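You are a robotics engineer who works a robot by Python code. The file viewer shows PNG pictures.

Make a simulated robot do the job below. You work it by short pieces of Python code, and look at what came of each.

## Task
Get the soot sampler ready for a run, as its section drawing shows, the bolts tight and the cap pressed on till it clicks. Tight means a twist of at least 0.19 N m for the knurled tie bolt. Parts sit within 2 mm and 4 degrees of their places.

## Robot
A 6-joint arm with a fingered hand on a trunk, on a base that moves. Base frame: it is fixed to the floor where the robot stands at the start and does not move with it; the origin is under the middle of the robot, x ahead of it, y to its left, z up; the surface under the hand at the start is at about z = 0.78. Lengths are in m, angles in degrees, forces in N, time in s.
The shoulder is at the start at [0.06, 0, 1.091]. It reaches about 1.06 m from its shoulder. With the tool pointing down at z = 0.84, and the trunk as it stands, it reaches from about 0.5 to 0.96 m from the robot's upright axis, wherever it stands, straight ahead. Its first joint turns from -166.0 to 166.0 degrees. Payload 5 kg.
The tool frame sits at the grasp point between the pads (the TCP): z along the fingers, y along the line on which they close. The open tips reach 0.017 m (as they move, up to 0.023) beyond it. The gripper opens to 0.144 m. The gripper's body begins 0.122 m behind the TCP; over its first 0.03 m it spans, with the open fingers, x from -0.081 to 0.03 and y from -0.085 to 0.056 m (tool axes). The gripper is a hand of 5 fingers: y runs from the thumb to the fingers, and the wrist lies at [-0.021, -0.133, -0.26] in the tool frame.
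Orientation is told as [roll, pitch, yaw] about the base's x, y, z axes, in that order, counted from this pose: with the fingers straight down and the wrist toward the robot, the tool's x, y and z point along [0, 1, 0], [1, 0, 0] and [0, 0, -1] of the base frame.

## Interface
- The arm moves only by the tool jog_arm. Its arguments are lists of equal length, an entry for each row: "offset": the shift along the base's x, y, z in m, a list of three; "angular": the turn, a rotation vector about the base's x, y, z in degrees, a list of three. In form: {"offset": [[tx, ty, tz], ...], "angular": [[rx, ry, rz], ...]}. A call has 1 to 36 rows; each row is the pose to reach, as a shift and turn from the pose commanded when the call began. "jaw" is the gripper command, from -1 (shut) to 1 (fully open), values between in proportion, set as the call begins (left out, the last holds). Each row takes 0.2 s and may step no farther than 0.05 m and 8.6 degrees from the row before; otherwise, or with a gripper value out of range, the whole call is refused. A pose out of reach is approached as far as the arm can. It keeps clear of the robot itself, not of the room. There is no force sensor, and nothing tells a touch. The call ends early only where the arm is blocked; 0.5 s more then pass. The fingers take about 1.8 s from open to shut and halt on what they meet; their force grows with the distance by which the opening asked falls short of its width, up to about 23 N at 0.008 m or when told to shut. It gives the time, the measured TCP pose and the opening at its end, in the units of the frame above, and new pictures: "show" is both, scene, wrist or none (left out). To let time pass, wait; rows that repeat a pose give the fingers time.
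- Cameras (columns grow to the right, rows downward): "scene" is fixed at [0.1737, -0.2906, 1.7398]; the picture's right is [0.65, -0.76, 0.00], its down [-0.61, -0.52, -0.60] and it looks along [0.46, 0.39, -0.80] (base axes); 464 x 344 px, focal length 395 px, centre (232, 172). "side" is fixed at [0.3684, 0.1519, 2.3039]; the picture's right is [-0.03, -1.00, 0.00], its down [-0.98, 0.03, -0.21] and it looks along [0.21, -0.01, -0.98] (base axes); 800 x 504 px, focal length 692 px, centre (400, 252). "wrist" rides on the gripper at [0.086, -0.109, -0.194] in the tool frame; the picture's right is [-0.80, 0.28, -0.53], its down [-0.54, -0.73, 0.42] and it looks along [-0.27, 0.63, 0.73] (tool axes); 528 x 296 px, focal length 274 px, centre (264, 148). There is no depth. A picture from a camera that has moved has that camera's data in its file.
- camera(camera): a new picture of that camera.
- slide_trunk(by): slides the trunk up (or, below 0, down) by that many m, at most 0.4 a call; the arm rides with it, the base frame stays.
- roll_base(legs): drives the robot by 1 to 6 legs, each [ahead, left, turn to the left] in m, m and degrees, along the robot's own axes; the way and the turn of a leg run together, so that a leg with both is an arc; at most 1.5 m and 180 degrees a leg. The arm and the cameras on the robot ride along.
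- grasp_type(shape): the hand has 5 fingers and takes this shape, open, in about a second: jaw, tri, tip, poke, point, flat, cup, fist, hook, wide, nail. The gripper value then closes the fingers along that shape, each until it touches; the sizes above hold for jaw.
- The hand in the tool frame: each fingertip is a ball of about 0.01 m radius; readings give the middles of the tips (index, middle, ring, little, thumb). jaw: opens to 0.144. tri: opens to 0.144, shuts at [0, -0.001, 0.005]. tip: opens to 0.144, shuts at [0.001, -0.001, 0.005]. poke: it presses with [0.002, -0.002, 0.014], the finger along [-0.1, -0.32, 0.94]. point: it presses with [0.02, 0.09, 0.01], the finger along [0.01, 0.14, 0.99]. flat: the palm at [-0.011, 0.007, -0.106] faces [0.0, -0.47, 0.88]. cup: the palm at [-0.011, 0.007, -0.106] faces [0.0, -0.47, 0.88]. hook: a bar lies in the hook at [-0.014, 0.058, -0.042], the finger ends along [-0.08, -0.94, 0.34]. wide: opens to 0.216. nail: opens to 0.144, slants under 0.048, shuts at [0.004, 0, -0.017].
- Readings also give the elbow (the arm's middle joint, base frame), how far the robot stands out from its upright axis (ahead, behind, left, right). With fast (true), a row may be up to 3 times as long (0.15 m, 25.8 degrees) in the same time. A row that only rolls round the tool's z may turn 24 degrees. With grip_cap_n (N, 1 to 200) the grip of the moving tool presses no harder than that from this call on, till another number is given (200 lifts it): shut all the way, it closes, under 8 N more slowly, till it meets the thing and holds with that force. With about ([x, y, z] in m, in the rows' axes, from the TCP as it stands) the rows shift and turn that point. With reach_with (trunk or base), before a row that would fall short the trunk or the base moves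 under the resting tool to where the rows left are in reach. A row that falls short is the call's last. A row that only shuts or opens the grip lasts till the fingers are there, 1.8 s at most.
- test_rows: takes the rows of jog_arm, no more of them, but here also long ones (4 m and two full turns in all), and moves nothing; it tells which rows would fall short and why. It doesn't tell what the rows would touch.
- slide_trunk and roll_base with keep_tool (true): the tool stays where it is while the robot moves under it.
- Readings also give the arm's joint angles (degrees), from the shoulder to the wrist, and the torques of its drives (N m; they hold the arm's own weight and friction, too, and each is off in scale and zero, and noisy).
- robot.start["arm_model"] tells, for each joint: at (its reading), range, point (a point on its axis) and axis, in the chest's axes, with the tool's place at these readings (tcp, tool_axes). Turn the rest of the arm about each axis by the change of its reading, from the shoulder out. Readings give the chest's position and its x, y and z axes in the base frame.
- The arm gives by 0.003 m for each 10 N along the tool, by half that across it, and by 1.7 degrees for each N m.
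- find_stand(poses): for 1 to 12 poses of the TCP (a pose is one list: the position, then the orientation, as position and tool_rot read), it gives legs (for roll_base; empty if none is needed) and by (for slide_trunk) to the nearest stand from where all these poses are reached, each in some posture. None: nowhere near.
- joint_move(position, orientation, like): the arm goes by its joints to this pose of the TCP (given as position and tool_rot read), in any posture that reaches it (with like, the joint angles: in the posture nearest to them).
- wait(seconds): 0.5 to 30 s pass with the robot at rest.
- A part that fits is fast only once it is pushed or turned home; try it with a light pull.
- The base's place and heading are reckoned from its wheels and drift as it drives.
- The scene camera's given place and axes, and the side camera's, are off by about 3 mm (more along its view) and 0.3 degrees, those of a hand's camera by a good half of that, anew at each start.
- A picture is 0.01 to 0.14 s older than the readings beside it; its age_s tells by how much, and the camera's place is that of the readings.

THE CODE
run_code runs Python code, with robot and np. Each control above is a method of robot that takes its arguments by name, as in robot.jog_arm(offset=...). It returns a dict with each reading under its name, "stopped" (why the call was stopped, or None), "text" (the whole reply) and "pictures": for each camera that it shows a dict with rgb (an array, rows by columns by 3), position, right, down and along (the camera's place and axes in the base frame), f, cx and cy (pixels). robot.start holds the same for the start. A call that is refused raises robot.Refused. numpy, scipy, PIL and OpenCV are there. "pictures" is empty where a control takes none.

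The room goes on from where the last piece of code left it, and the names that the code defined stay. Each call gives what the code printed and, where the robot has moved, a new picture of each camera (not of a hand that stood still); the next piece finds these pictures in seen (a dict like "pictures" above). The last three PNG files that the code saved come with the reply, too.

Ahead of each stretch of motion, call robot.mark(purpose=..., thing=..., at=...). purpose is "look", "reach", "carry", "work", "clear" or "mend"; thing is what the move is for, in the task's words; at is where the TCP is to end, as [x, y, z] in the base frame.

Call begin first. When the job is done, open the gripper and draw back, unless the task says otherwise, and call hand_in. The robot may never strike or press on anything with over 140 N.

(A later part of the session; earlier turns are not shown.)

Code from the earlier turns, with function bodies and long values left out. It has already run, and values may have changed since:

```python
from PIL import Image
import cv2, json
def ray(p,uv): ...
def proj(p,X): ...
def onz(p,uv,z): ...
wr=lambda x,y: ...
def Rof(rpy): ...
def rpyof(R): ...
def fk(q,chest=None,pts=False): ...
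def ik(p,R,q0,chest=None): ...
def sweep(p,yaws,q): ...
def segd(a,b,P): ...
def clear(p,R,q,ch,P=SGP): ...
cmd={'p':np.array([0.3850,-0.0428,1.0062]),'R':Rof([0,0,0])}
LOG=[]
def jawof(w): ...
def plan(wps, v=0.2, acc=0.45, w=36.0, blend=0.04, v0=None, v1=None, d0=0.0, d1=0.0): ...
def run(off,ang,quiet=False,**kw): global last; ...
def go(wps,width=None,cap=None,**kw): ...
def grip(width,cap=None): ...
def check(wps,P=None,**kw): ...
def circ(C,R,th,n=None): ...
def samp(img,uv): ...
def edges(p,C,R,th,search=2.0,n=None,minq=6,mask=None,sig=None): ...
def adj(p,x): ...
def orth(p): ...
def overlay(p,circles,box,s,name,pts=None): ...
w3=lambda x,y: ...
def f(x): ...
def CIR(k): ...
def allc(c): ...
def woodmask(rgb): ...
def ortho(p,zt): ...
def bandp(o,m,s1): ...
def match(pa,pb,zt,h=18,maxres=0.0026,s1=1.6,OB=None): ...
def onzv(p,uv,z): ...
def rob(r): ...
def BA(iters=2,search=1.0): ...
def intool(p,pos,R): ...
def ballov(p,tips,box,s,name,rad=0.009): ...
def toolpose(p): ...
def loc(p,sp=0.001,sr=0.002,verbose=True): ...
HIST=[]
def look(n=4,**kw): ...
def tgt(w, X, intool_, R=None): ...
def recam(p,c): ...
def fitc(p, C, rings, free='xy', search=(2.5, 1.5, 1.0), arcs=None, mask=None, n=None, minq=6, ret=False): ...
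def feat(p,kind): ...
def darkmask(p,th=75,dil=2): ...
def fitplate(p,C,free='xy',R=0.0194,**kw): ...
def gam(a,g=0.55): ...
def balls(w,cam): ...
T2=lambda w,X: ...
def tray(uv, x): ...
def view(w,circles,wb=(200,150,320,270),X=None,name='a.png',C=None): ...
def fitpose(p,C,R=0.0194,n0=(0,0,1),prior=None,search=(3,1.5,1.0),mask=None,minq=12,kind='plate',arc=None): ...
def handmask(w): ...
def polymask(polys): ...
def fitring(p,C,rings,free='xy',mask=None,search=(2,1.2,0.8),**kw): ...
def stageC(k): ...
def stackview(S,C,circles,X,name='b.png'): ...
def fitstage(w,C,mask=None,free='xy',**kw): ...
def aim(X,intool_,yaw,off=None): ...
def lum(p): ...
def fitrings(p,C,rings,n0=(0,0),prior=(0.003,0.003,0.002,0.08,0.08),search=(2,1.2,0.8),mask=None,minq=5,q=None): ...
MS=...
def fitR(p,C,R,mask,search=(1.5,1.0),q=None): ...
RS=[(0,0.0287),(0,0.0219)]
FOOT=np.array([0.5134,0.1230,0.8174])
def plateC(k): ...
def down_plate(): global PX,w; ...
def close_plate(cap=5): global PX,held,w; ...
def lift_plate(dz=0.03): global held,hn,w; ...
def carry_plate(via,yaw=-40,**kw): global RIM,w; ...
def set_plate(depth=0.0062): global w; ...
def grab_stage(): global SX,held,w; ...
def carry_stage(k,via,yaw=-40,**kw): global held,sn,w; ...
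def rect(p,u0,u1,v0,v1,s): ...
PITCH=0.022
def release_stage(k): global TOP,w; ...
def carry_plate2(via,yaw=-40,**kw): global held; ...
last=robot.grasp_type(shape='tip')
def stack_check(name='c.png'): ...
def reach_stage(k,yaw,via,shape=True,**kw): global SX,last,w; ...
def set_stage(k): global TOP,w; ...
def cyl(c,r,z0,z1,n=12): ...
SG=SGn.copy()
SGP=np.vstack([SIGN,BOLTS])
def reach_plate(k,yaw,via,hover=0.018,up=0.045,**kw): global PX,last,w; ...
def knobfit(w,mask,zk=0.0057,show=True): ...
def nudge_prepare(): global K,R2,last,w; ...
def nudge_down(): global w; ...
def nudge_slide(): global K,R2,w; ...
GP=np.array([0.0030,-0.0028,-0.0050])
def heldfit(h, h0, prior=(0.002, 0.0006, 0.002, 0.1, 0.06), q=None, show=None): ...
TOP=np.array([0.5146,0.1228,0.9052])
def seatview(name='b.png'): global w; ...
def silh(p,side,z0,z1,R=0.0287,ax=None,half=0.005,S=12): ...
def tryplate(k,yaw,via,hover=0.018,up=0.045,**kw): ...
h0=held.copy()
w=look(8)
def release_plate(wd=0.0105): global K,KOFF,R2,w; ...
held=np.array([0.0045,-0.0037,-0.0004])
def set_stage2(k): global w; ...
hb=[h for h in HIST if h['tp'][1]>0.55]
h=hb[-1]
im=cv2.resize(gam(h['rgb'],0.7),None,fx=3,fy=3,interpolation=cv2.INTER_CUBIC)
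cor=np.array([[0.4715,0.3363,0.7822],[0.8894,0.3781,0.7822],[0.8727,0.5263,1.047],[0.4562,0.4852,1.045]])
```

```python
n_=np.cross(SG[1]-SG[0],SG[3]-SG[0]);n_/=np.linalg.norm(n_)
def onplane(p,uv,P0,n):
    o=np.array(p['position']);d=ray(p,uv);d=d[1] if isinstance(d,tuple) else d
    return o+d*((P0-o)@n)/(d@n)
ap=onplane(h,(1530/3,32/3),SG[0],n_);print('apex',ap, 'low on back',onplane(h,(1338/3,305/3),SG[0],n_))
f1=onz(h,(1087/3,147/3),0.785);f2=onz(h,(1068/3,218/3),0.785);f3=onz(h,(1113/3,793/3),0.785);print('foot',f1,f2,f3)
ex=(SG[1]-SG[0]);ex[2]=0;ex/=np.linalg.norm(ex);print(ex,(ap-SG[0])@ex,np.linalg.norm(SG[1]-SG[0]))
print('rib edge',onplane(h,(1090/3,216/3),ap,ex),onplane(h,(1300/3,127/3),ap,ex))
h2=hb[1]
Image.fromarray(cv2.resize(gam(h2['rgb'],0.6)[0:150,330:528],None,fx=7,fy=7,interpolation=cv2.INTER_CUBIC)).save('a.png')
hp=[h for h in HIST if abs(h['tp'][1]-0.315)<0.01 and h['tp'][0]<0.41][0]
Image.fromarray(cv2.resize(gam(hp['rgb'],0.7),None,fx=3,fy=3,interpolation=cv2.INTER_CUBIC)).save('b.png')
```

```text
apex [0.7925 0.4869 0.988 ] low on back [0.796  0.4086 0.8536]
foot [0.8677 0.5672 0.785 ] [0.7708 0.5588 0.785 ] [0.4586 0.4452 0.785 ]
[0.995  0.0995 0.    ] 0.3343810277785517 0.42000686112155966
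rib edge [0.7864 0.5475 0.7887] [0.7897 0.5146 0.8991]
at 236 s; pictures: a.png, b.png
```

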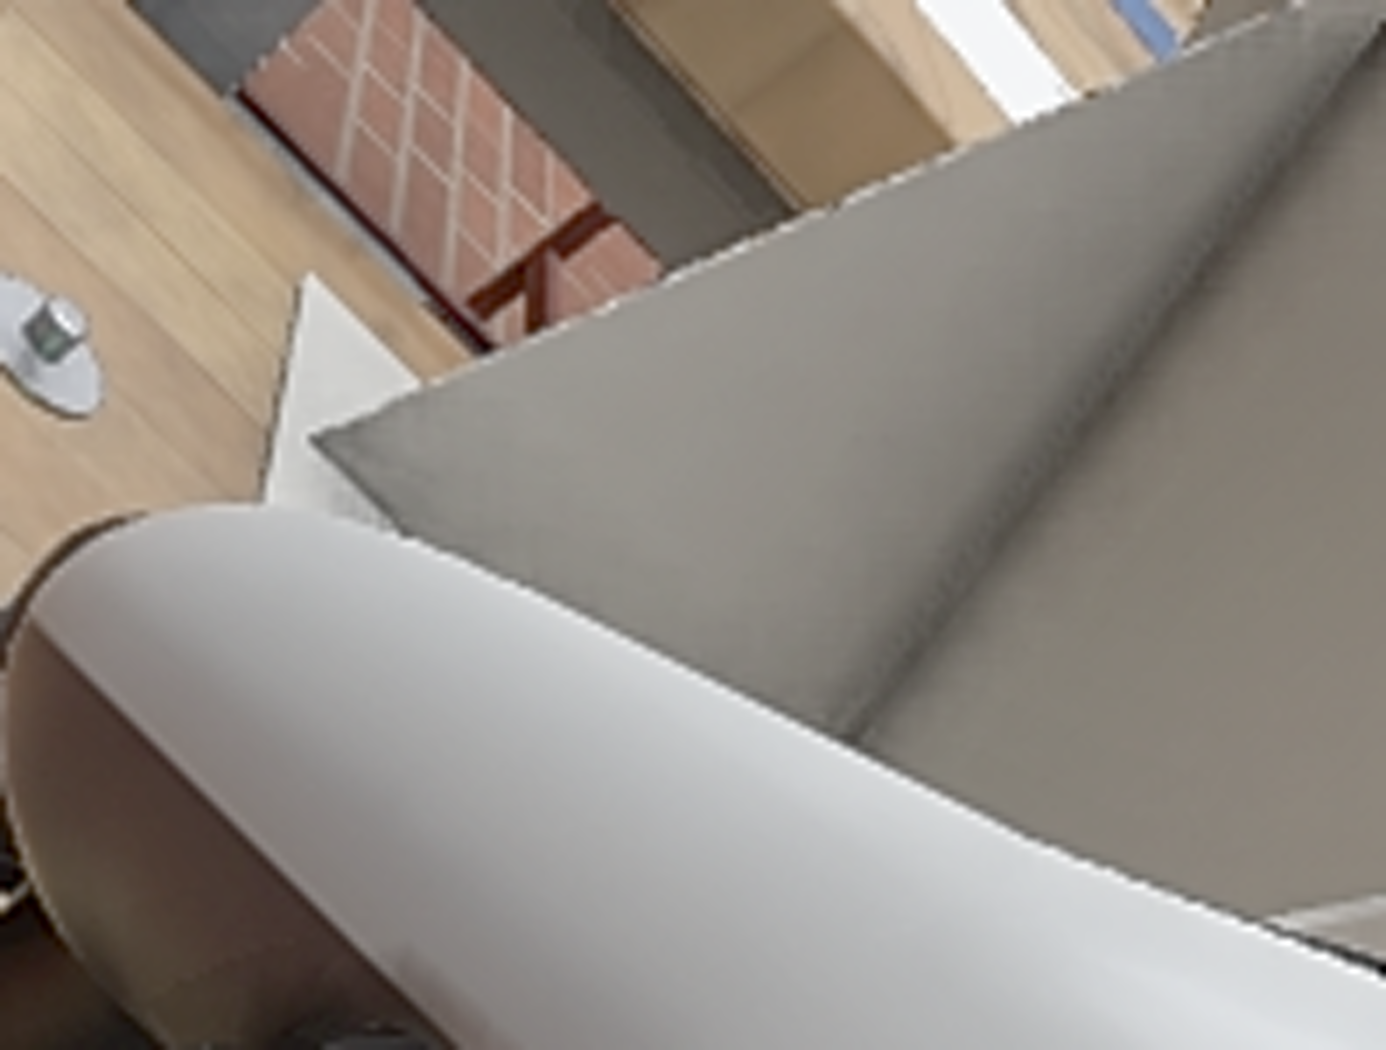

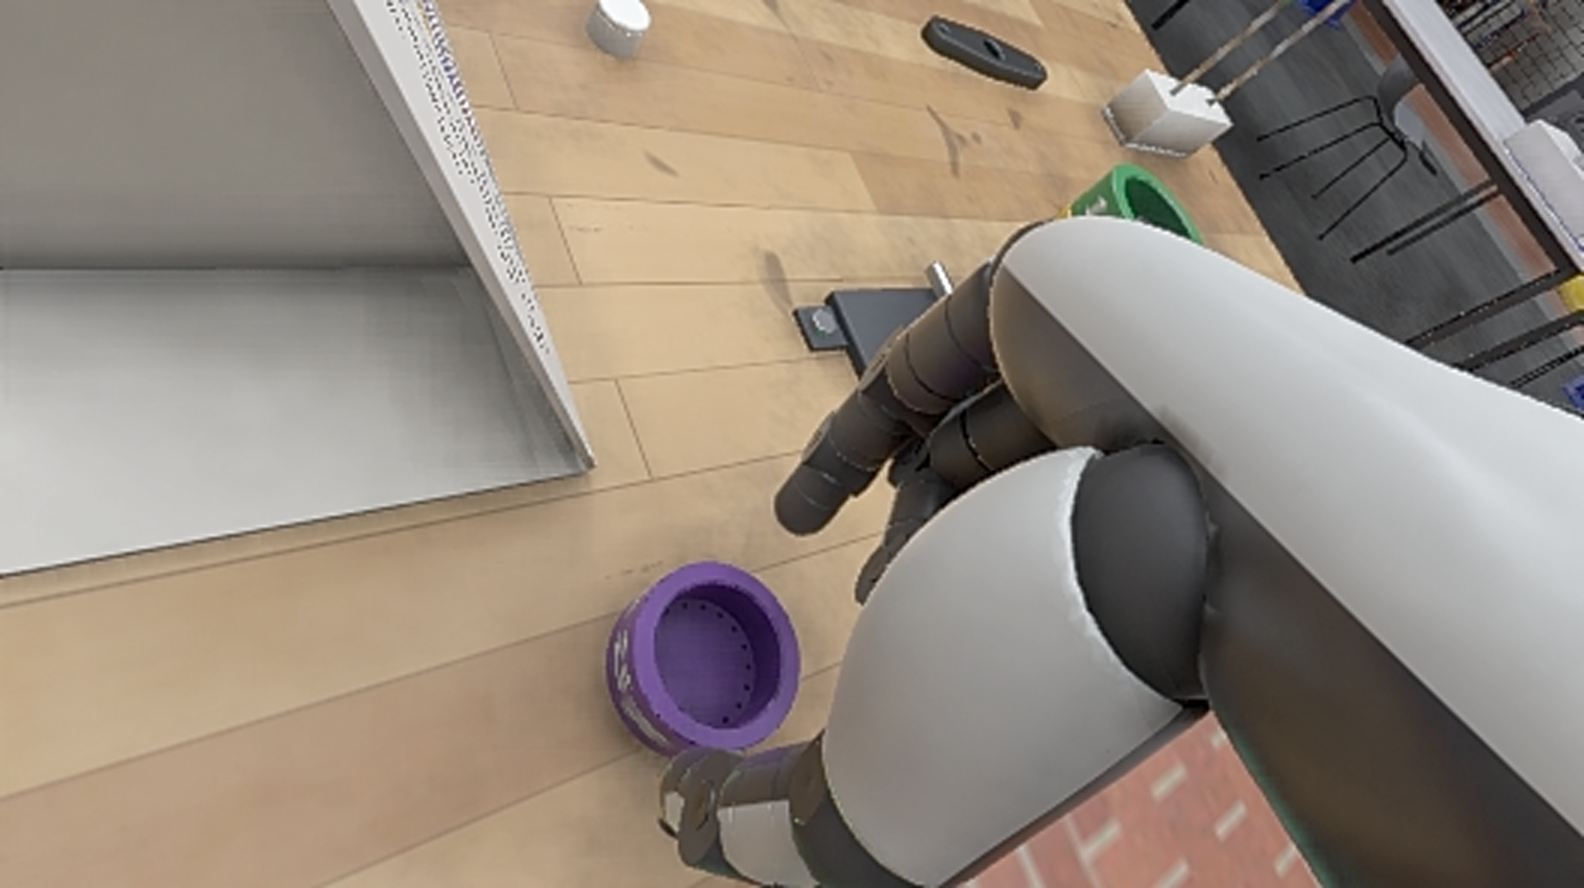

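```python
b1=onz(h2,(330+310/7,438/7),0.785);print('rib base corner',b1,(b1-SG[0])@ex)
for u in((20/3,268/3),(460/3,267/3)): q_=onz(hp,u,0.785);print(q_,(q_-SG[0])@ex)
print('far foot corner',onz(h2,(330+312/7,272/7),0.785))
print('near foot edge',onz(hp,(0,574/3),0.784),onz(hp,(590/3,470/3),0.784))
```

```text
rib base corner [0.7874 0.5482 0.785 ] 0.3353999583511481
[0.5396 0.4781 0.785 ] 0.0818681825213619
[0.5511 0.365  0.785 ] 0.08204395113894684
far foot corner [0.8705 0.5657 0.785 ]
near foot edge [0.4563 0.4818 0.784 ] [0.4715 0.3346 0.784 ]
at 236 s; pictures: none, as the robot has not moved
```

```python
ribs=[]
for s_ in(0.083,0.336):
    b_=b1+ex*(s_-0.3354);a_=ap+ex*(s_-0.3344)
    ribs.append(b_+np.linspace(0,1,40)[:,None]*(a_-b_))
ribs.append(np.array([0.452,0.524,0.786])+np.linspace(0,1,60)[:,None]*np.array([0.4185,0.042,0]))
SGP0=SGP.copy();SGP=np.vstack([SGP0]+ribs[:2])
def clear(p,R,q,ch,P=None):
    P=SGP if P is None else P
    _,_,J=fk(q,ch,True)
    d_arm=min(segd(J[3],J[5],P)-0.055,segd(J[5],p+R@np.array([-0.021,-0.04,-0.14]),P)-0.05)
    d_cam=np.linalg.norm(P-(p+R@np.array([0.086,-0.109,-0.194])),axis=1).min()-0.03
    L=(P-p)@R;d_h=9
    for lo,hi in(([-0.082,-0.085,-0.184],[0.034,0.058,-0.025]),([-0.015,-0.07,-0.1],[0.02,0.07,0.016])):
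        d_h=min(d_h,np.linalg.norm(np.maximum(0,np.maximum(np.array(lo)-L,L-np.array(hi))),axis=1).min())
    return np.round([d_arm,d_cam,d_h],3)
via=[([0.52,0.31,1.11],-22),([0.535,0.65,1.125],2)]
X=plateC('B2');p=aim(X,[GP[0],GP[1],0.018],2)
check(via+[(p+[0,0,0.045],2),(p,2),(p-[0,0,0.023],2)],v=0.25,blend=0.1,acc=0.4)
```

```text
rows 21 qmin [-51. -12.   0.  87. -77.  33.  46.] qmax [ -2.  41.   0. 133. -51.  67.  98.] maxstep [5. 5. 0. 6. 6. 6. 9.] clear [0.058 0.191 0.02 ]
every row is in reach
fingertips at the last pose, as now bent (base frame): [[0.586, 0.622, 0.772], [0.537, 0.608, 0.845], [0.533, 0.585, 0.857], [0.531, 0.568, 0.866], [0.497, 0.619, 0.774]]
at 236 s; pictures: scene, wrist, side
```

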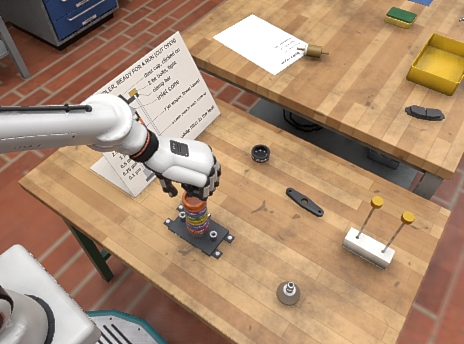

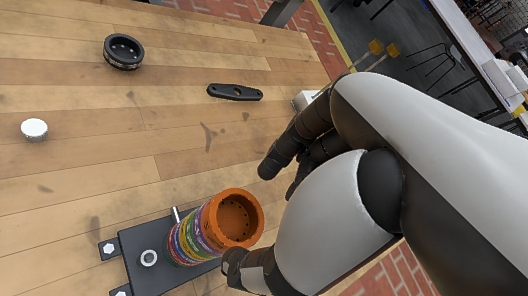

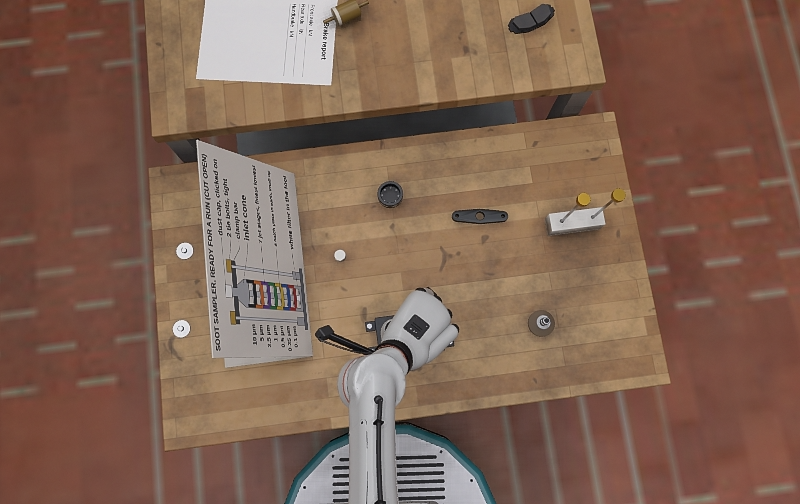

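```python
reach_plate('B2',2,via,v=0.25,blend=0.1,acc=0.4)
```

```text
rows 20 qmin [-51. -12.   0.  88. -73.  34.  46.] qmax [ -2.  38.   0. 133. -51.  67.  93.] maxstep [5. 5. 0. 6. 5. 6. 9.] clear [0.062 0.19  0.027]
every row is in reach
fingertips at the last pose, as now bent (base frame): [[0.586, 0.622, 0.795], [0.537, 0.608, 0.868], [0.533, 0.585, 0.88], [0.531, 0.568, 0.889], [0.497, 0.619, 0.797]]
t 241.4 n 20 cmd [0.5412 0.6207 0.8008] [0. 0. 2.] err mm [ 1.6  1.3 -0.5] rot [-0.1, 0.3, 2.0] w 0.0164 q [-48.9, 37.9, 0.0, 101.1, -72.4, 34.0, 92.2] chz 1.0895
loc n 33 rms 0.58 dx [ 0.1 -0.4  0.6] [-0.04 -0.1  -0.01] tool [0.5433 0.6203 0.8023] [-0.41  0.11  1.98] -cmd [ 2.2 -0.4  1.5]
[0.5387 0.6217 0.7846] (38, 0.15) [ 0.0017 -0.0046  0.0177] [[ 0.0042  0.0188 -0.0163]
 [ 0.0028 -0.0204 -0.0176]]
at 241 s; pictures: scene, wrist, side, a.png
```

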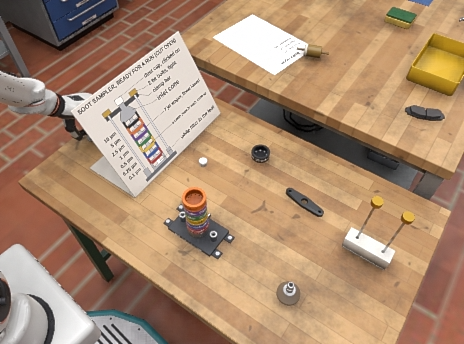

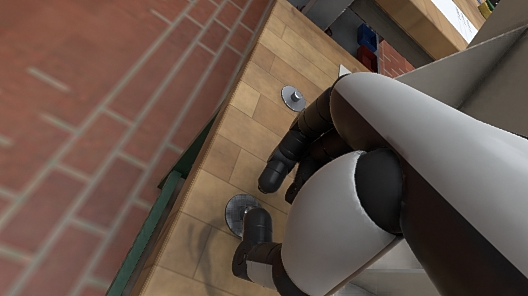

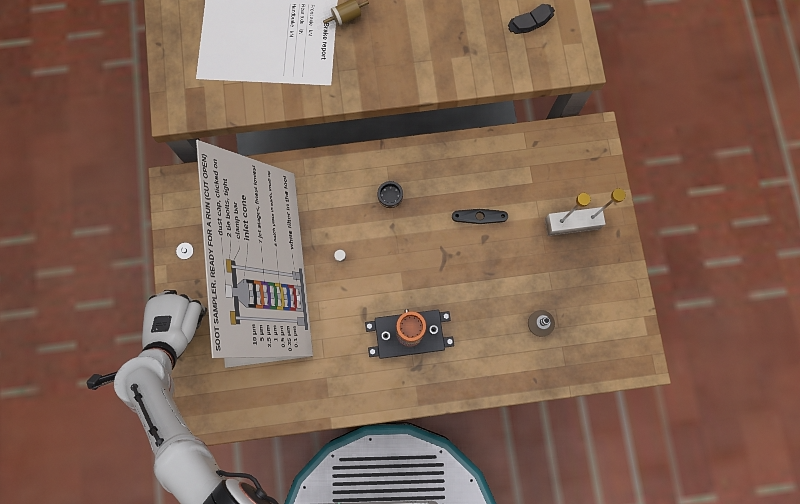

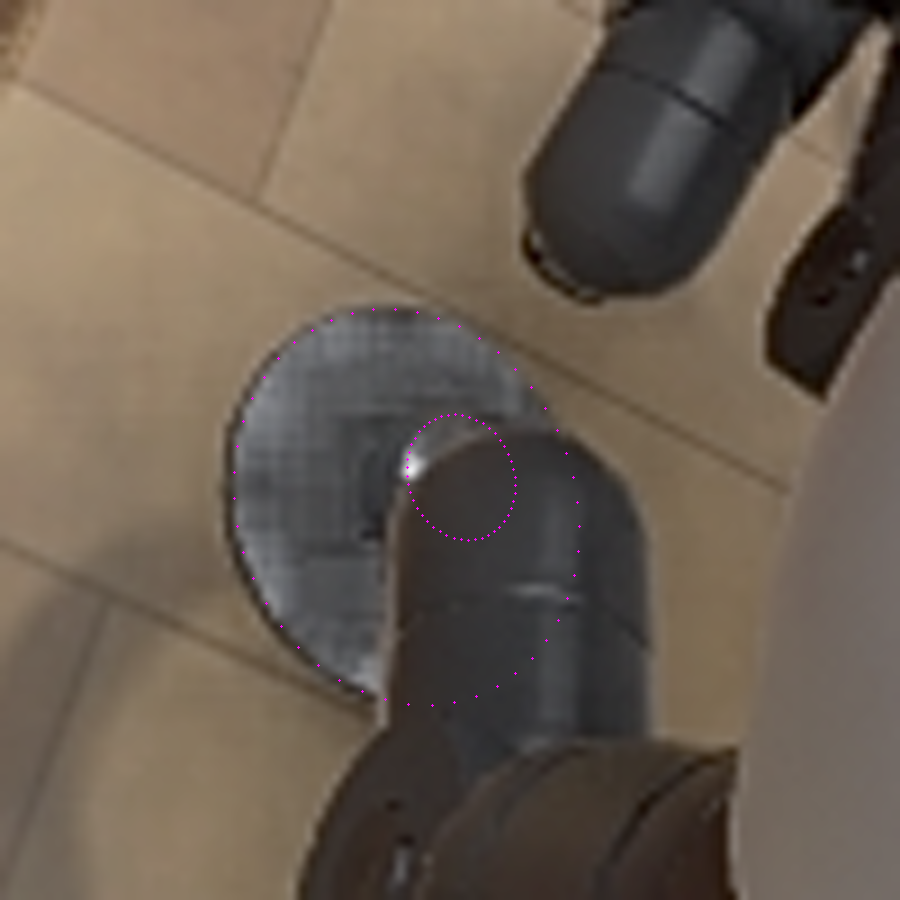

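```python
def pick_plate():
    global w,held,h0,hx
    ok=down_plate()
    d=T2(w,PX)-GP;print('d',d*1e3)
    if not(np.linalg.norm(d[:2])<0.0018 and abs(d[2])<0.002): return False
    close_plate(3);h0=held.copy()
    if last['grip_width']<0.003: return False
    robot.mark(purpose='carry',thing='catch plate',at=[0.514,0.121,round(TOP[2]-0.008,3)])
    go([(cmd['p']+[0,0,0.03],None)],v=0.06,v0=0.02,d0=0.004)
    print(last['fingertips'][0],last['fingertips'][4])
    w=look(8)
    hx,sd_,im=heldfit(w,[h0[0]+0.0003,-0.0036,-0.002]);print(hx[:3],np.degrees(hx[3:]),sd_);Image.fromarray(cv2.resize(im,None,fx=1.6,fy=1.6)).save('c.png')
    return True
pick_plate()
```

```text
t 243.2 n 7 cmd [0.5394 0.6191 0.7781] [0. 0. 2.] err mm [ 0.4  0.3 -1.6] rot [-0.1, 0.3, 2.0] w 0.0164 q [-48.9, 40.0, 0.0, 101.5, -76.3, 32.8, 97.4] chz 1.0895
[0.0042, 0.0188, -0.0163] [0.0028, -0.0204, -0.0176] [0.4, -29.73, -1.77, -12.9, -0.85, 0.17, -0.14] [0.51, -30.55, -1.82, -13.57, -0.97, 0.08, -0.11]
loc n 30 rms 0.7 dx [ 0.7 -1.6  0.7] [-0.17 -0.09 -0.06] tool [0.5406 0.6179 0.7805] [-0.41  0.11  1.93] -cmd [ 1.2 -1.2  2.4]
[0.538  0.6217 0.7846] (21, 0.18) [ 0.0039 -0.0024 -0.0041]
d [0.8869 0.3614 0.8913]
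t 244.3 n 1 cmd [0.5394 0.6191 0.7781] [0. 0. 2.] err mm [ 0.1  0.2 -1.6] rot [-0.2, 0.3, 2.0] w 0.0063 q [-48.9, 40.0, 0.0, 101.5, -76.3, 32.8, 97.4] chz 1.0895
tips [0.0047, 0.0129, -0.0163] [0.003, -0.0166, -0.0179]
loc n 31 rms 0.64 dx [ 0.8 -1.7  0.6] [-0.16 -0.1  -0.07] tool [0.5404 0.6178 0.7805] [-0.42  0.1   1.96] -cmd [ 1.  -1.3  2.3]
[0.5371 0.6217 0.7846] (27, 0.07) [ 0.004  -0.0031 -0.0041] [0.52, -29.92, -1.77, -12.91, -0.76, 0.41, -0.21]
t 245.5 n 4 cmd [0.5394 0.6191 0.8081] [0. 0. 2.] err mm [-0.1  1.2 -1. ] rot [-0.2, 0.1, 2.1] w 0.0047 q [-48.9, 36.7, 0.0, 101.8, -71.9, 34.2, 91.4] chz 1.0895
[0.0046, 0.0125, -0.0158] [0.0032, -0.0138, -0.0179]
loc n 37 rms 0.63 dx [ 0.6 -1.2  1.4] [-0.1  -0.11 -0.06] tool [0.5414 0.6181 0.8104] [-0.42  0.03  2.01] -cmd [ 2.  -1.   2.2]
[ 0.0048 -0.0036 -0.0014] [ 0.9411 -0.931 ] [0.0003 0.0005 0.0009 0.0115 0.0129]
at 245 s; pictures: scene, wrist, side, b.png, a.png, c.png
```

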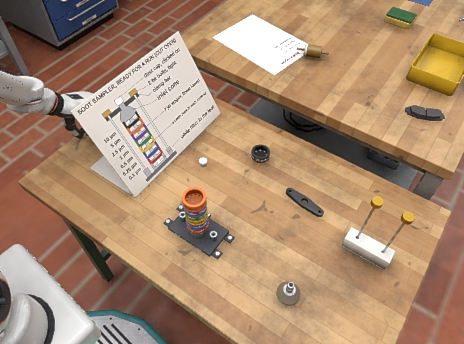

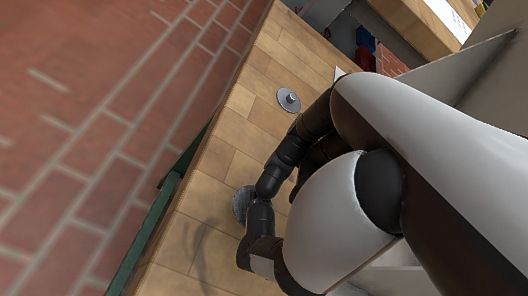

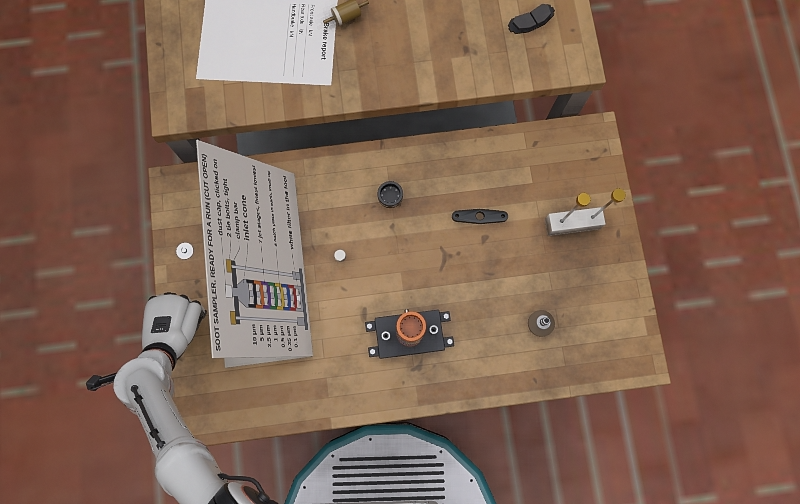

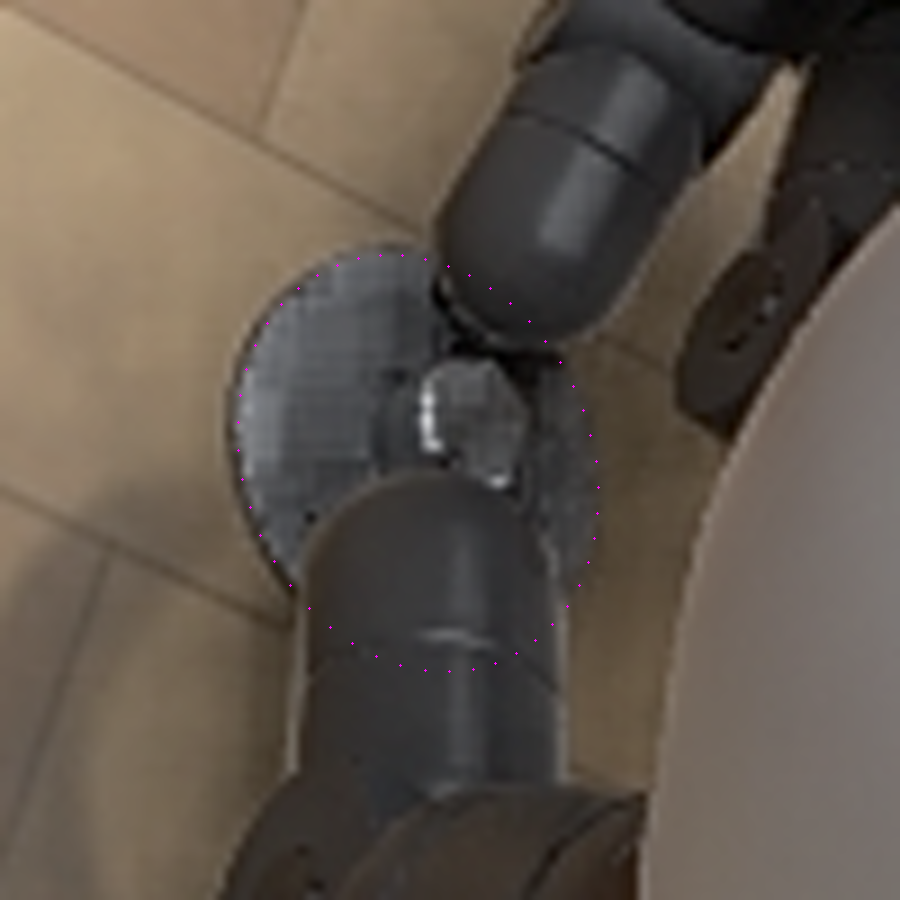

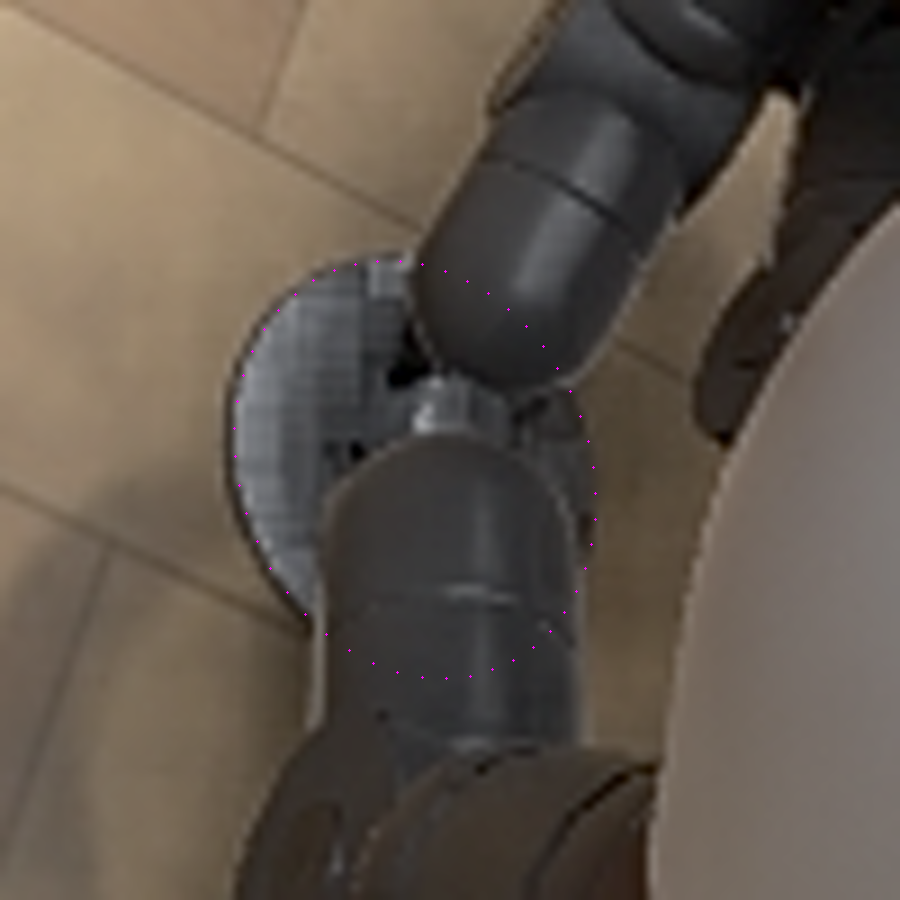

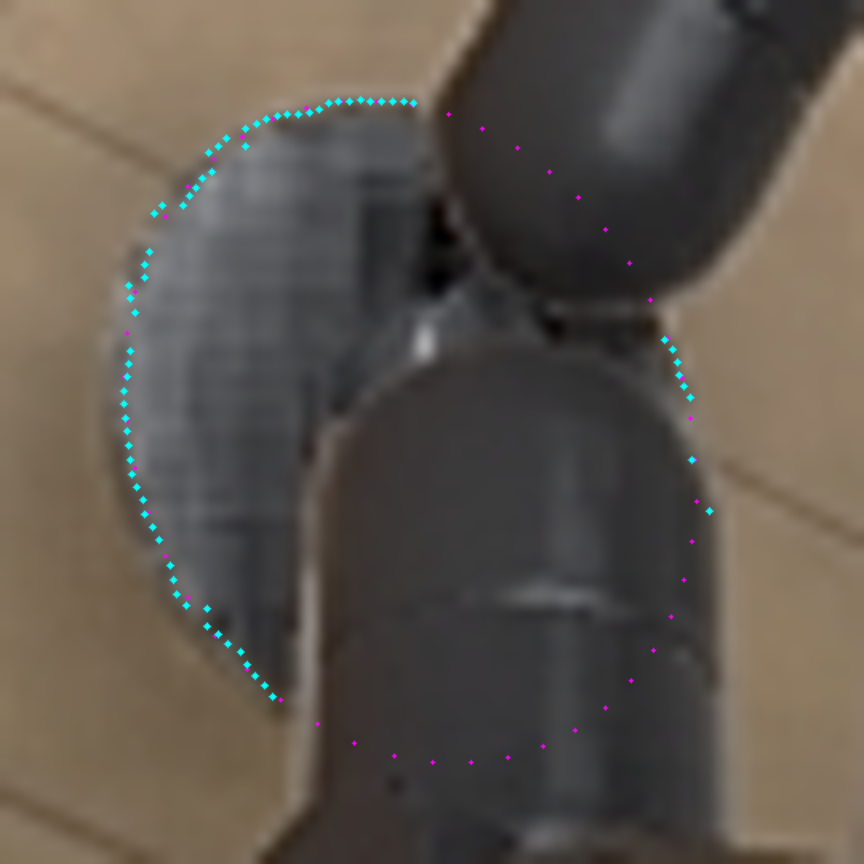

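```python
held=np.array([0.0054,-0.0036,-0.0012])
carry_plate([([0.535,0.65,1.125],2),([0.52,0.31,1.115],-22),([0.5130,0.1195,TOP[2]+0.05],-40)],v=0.22,acc=0.3,blend=0.09)
hx,sd_,im=heldfit(w,hx[:3]);print(hx[:3],np.degrees(hx[3:]),sd_);Image.fromarray(cv2.resize(im,None,fx=1.6,fy=1.6)).save('b.png')
```

```text
rows 24 qmin [-51. -13.   0.  87. -71.  34.  46.] qmax [ -0.  36.   0. 135. -50.  67.  91.] maxstep [5. 5. 0. 5. 5. 6. 7.] clear [0.062 0.191 0.03 ]
every row is in reach
fingertips at the last pose, as now bent (base frame): [[0.526, 0.114, 0.974], [0.503, 0.111, 1.034], [0.483, 0.096, 1.044], [0.472, 0.084, 1.052], [0.505, 0.129, 0.976]]
t 250.6 n 24 cmd [0.513  0.1181 0.9583] [  0.   0. -40.] err mm [ 0.  -0.3  0.4] rot [-0.2, 0.3, -39.8] w 0.0045 q [-0.4, -5.7, 0.0, 134.7, -58.2, 35.9, 69.6] chz 1.0916
[0.0046, 0.0125, -0.0158] [0.0032, -0.0138, -0.0179]
loc n 421 rms 0.79 dx [-0.6 -1.1  0.4] [-0.11 -0.02 -0.14] tool [0.5124 0.1157 0.9595] [ -0.38   0.15 -39.9 ] -cmd [-0.6 -2.4  1.2]
rim [0.5135 0.1232 0.9492] {'n': 71, 'med': 0.21, 'bias': [0.02, -0.15], 'sd': [0.1, 0.1, 0.0, 0.0, 0.0]}
plate [0.5131 0.1222 0.9607] off [-0.3465 -1.0879 11.4745]
[ 0.0053 -0.004  -0.0015] [-0.094   2.1045] [0.0003 0.0005 0.0008 0.0113 0.0134]
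at 251 s; pictures: scene, wrist, side, a.png, b.png
```

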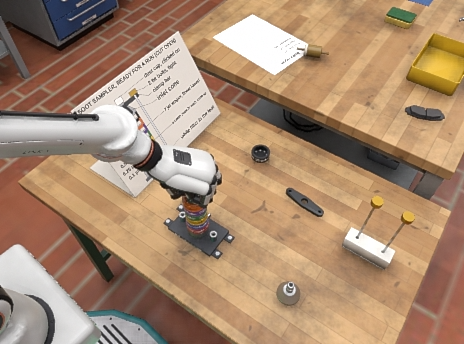

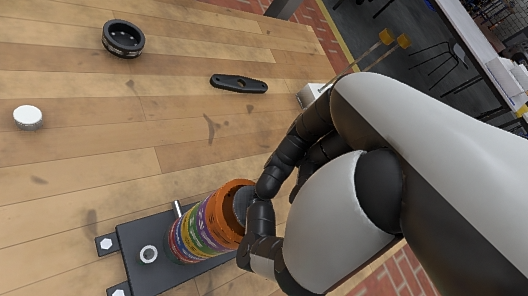

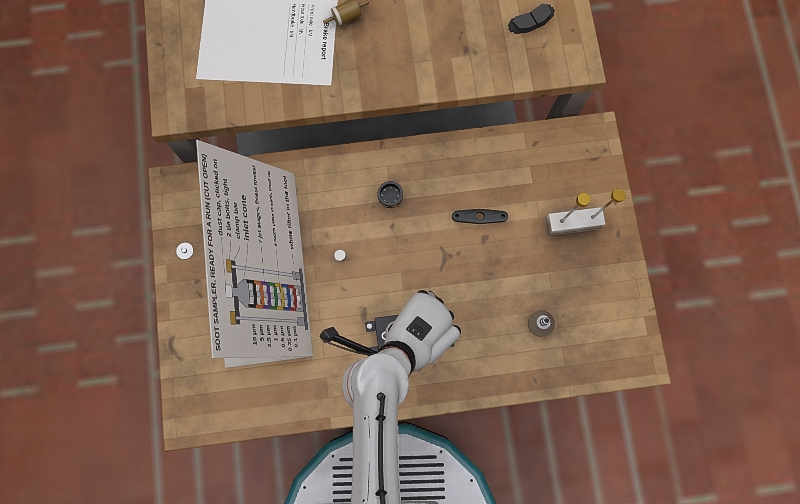

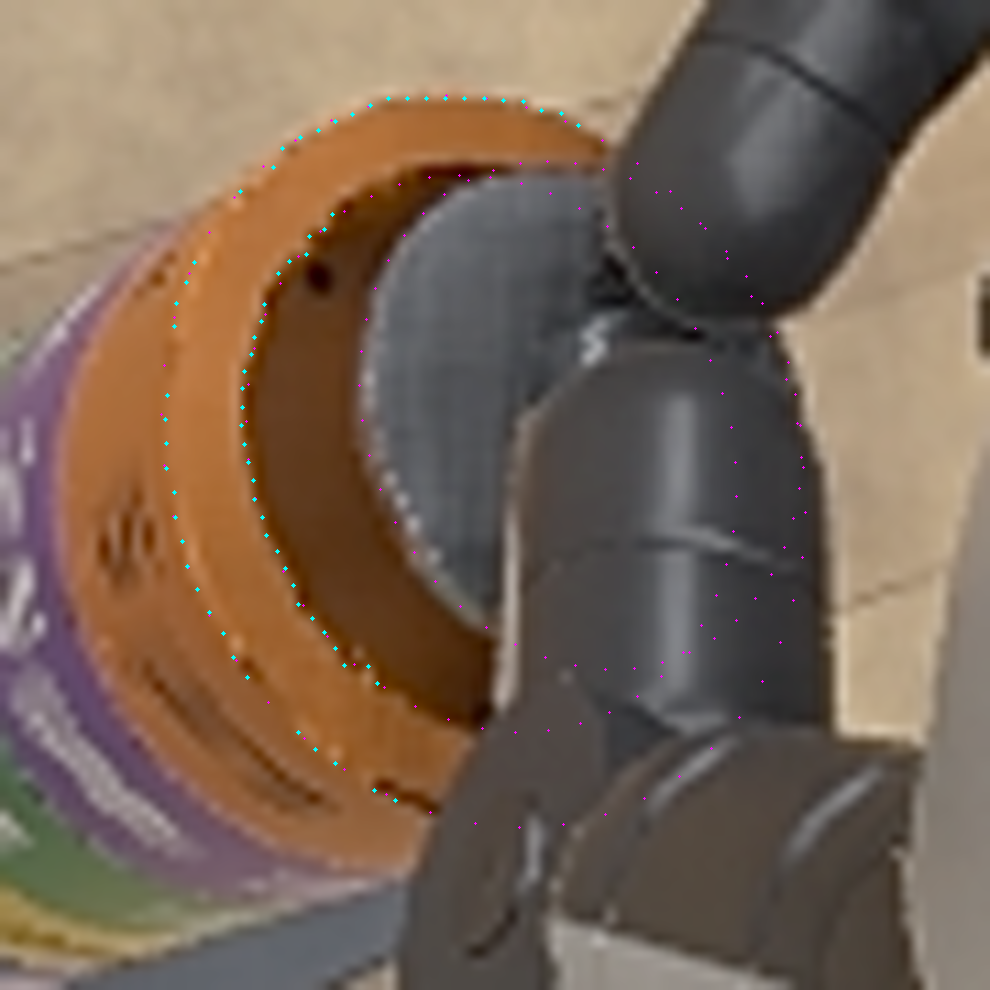

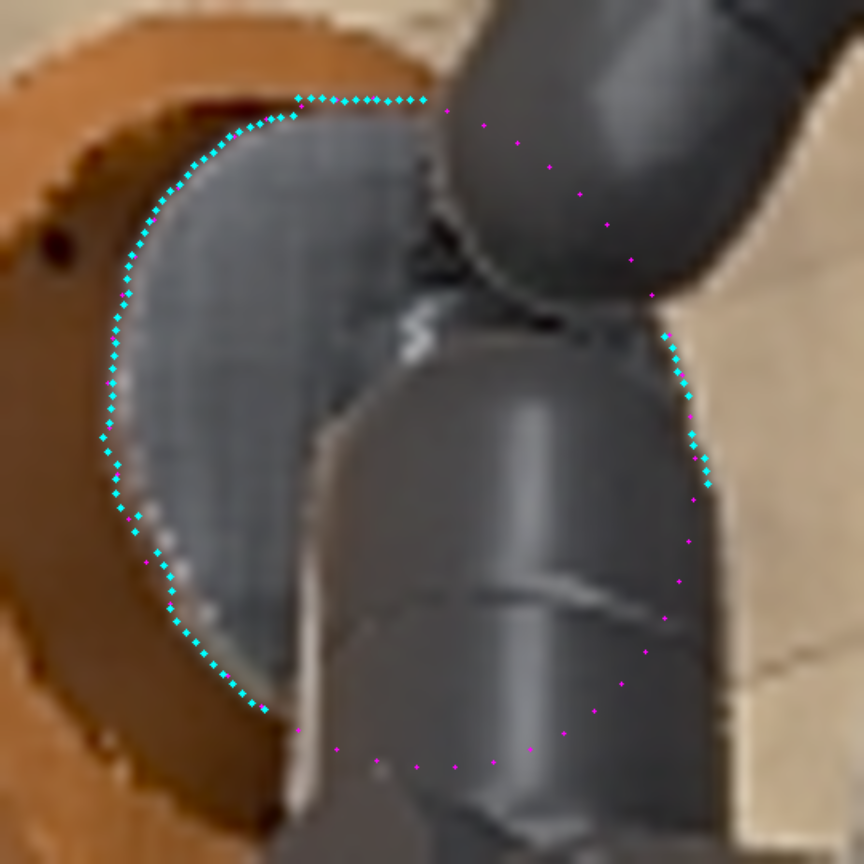

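```python
held=np.array([0.0056,-0.0035,-0.0012])
RIM[:2]=0.5*(RIM[:2]+FOOT[:2])
if set_plate(0.0058): release_plate()
```

```text
t 251.9 n 5 cmd [0.5131 0.1189 0.9422] [  0.   0. -40.] err mm [ 0.4 -1.  -1.2] rot [-0.2, 0.3, -39.8] w 0.0045 q [-0.7, -3.8, 0.0, 135.4, -61.5, 34.1, 74.6] chz 1.0915
[0.0046, 0.0125, -0.0158] [0.0032, -0.0138, -0.0179] [0.47, -15.7, -1.82, -15.32, -0.99, -0.61, -0.11] [-0.12, -14.74, -1.72, -15.7, -0.99, -0.67, -0.13]
loc n 413 rms 0.8 dx [-0.6 -0.1  0.4] [-0.2   0.02 -0.07] tool [0.5134 0.1171 0.9433] [ -0.43   0.12 -39.91] -cmd [ 0.3 -1.8  1.1]
off [ 0.8897  0.5624 -4.7121]
t 253.2 n 1 cmd [0.5131 0.1189 0.9422] [  0.   0. -40.] err mm [ 0.4 -1.1 -0.7] rot [-0.2, 0.2, -39.8] w 0.0103 q [-0.7, -3.8, 0.0, 135.5, -61.5, 34.1, 74.5] chz 1.0916
tips [0.0048, 0.0151, -0.0163] [0.0028, -0.016, -0.0183]
t 254.4 n 4 cmd [0.5131 0.1189 0.9802] [  0.   0. -40.] err mm [-0.5 -2.   0.2] rot [-0.2, 0.2, -39.8] w 0.0102 q [-0.6, -7.9, 0.0, 133.2, -55.1, 38.9, 64.2] chz 1.0915
loc n 420 rms 0.76 dx [-0.4  0.1 -0.2] [-0.17  0.02 -0.04] tool [0.5129 0.1167 0.9818] [ -0.36   0.02 -39.93] -cmd [-0.2 -2.3  1.6]
rim [0.5137 0.1231 0.9492] knob off [0.5966 0.5174] 0.79 {'n': 120, 'med': 0.16, 'bias': [-0.09, -0.17], 'sd': [0.1, 0.1, 0.0, 0.0, 0.0]}
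abs [0.9317 0.6046]
at 254 s; pictures: scene, wrist, side, b.png, a.png
```

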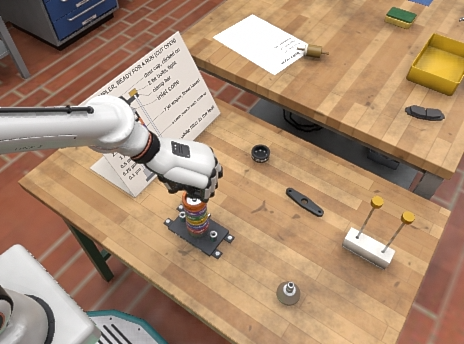

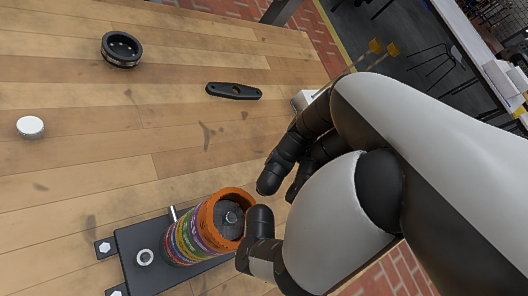

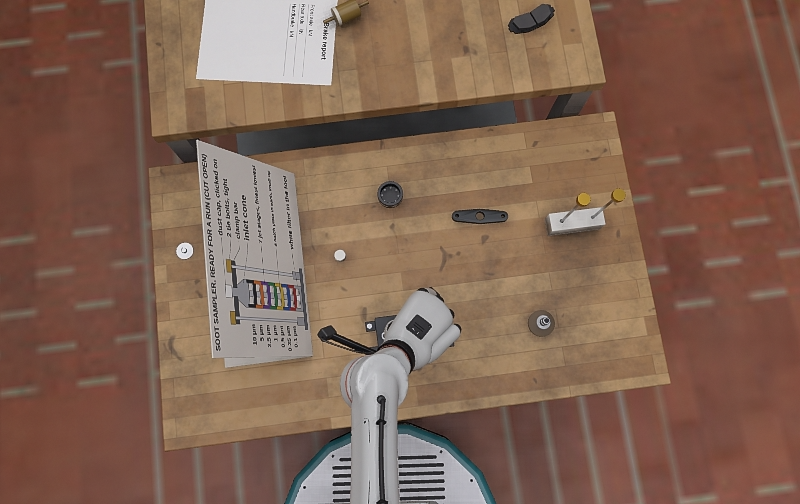

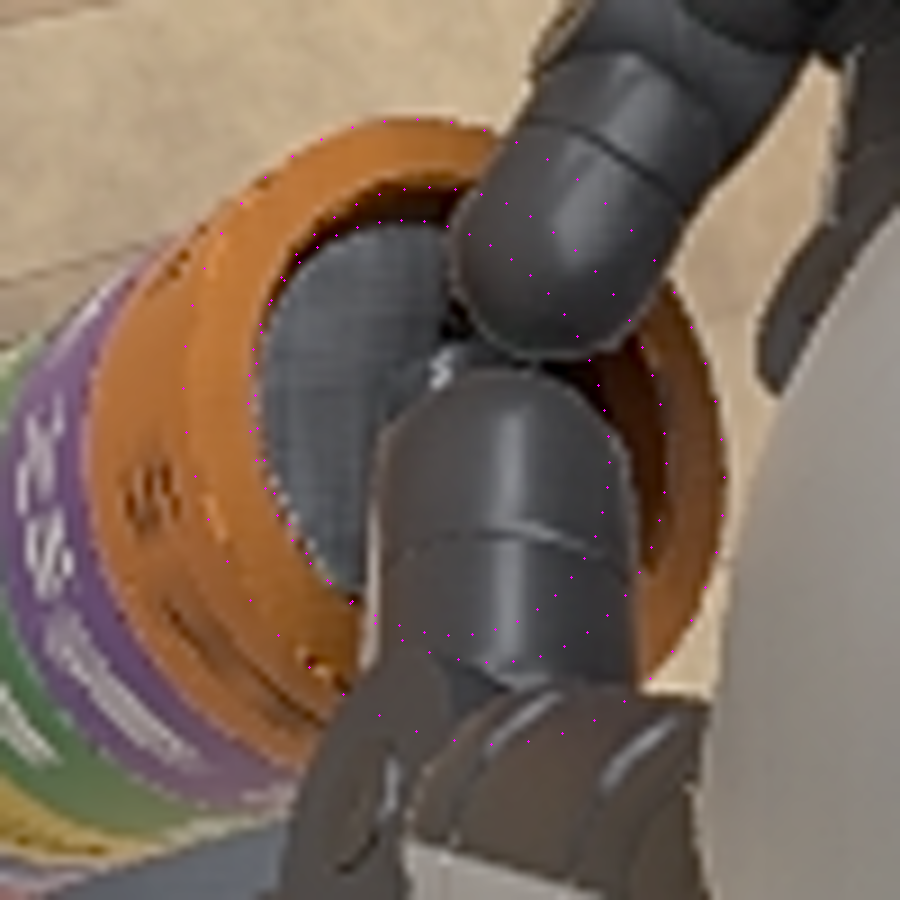

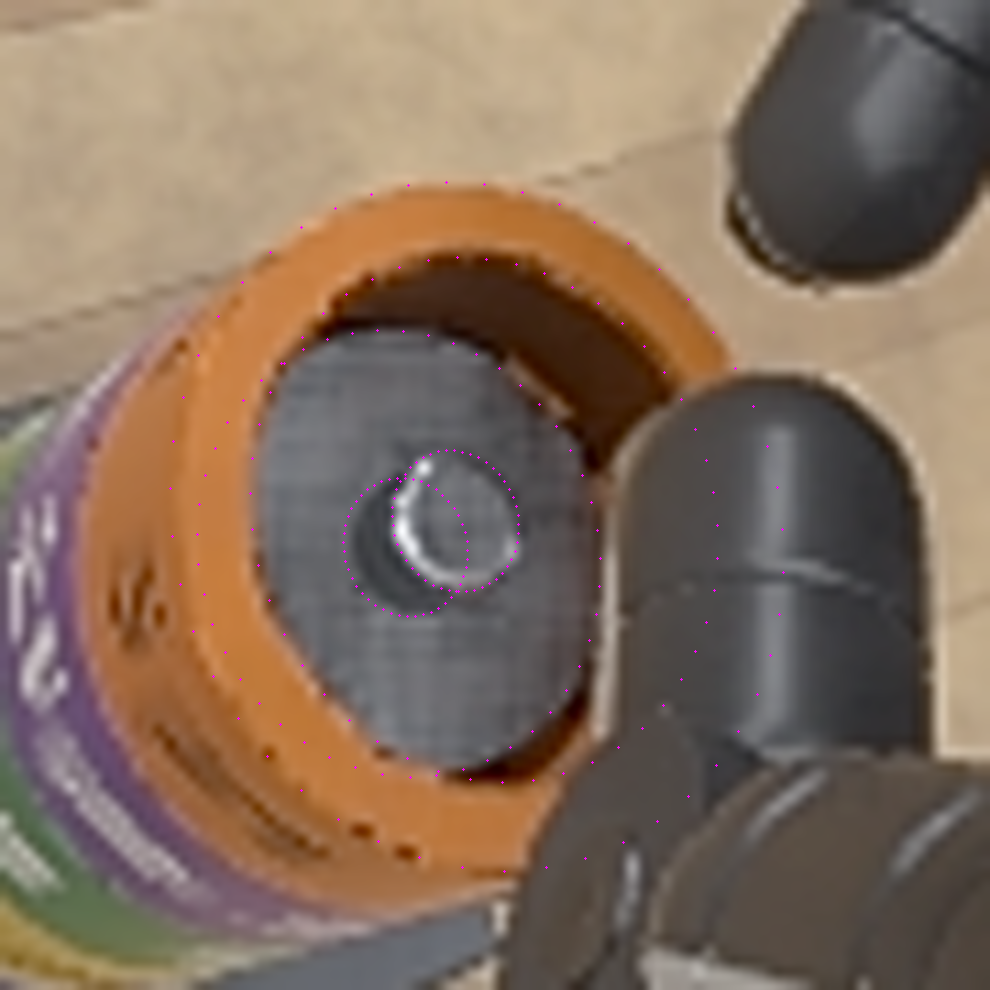

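```python
TOP[:2]=[0.5136,0.1231]
reach_stage('black',-18,[([0.66,0.135,0.995],-30)],shape=True,v=0.22,blend=0.06)
```

```text
rows 12 qmin [ -1.  -7.   0.  77. -55.  25.  33.] qmax [  0.  48.   0. 132. -35.  38.  65.] maxstep [0. 6. 0. 7. 3. 2. 5.] clear [0.234 0.172 0.167]
every row is in reach
fingertips at the last pose, as now bent (base frame): [[0.909, 0.132, 0.832], [0.822, 0.148, 0.903], [0.811, 0.127, 0.915], [0.804, 0.112, 0.925], [0.752, 0.183, 0.834]]
t 258.8 n 12 cmd [0.8304 0.1573 0.8366] [  0.   0. -18.] err mm [ 0.5 -0.1  0.4] rot [0.0, 0.1, -18.1] w 0.0705 q [0.5, 47.4, 0.0, 77.6, -35.7, 25.2, 35.4] chz 1.0907
loc n 55 rms 0.8 dx [-1.2  0.5  0.3] [-0.1  -0.06 -0.  ] tool [0.8306 0.1557 0.8391] [ -0.18  -0.14 -18.11] -cmd [ 0.2 -1.6  2.4]
[0.828  0.1577 0.8084] {'n': 168, 'med': 0.17, 'bias': [-0.14, -0.07], 'sd': [0.1, 0.1, 0.0, 0.0, 0.0]} [ 0.0012 -0.0032  0.0306] [[ 0.0001  0.0457  0.0061]
 [-0.0002 -0.0472  0.0039]]
side top [-0.2031 -0.796   0.    ] 177 0.22
  plate [  0.9259   0.3073 -15.    ] 88 0.08
scene top [-0.2672 -0.7185  0.    ] 199 0.16
at 259 s; pictures: scene, wrist, side, a.png, c.png
```

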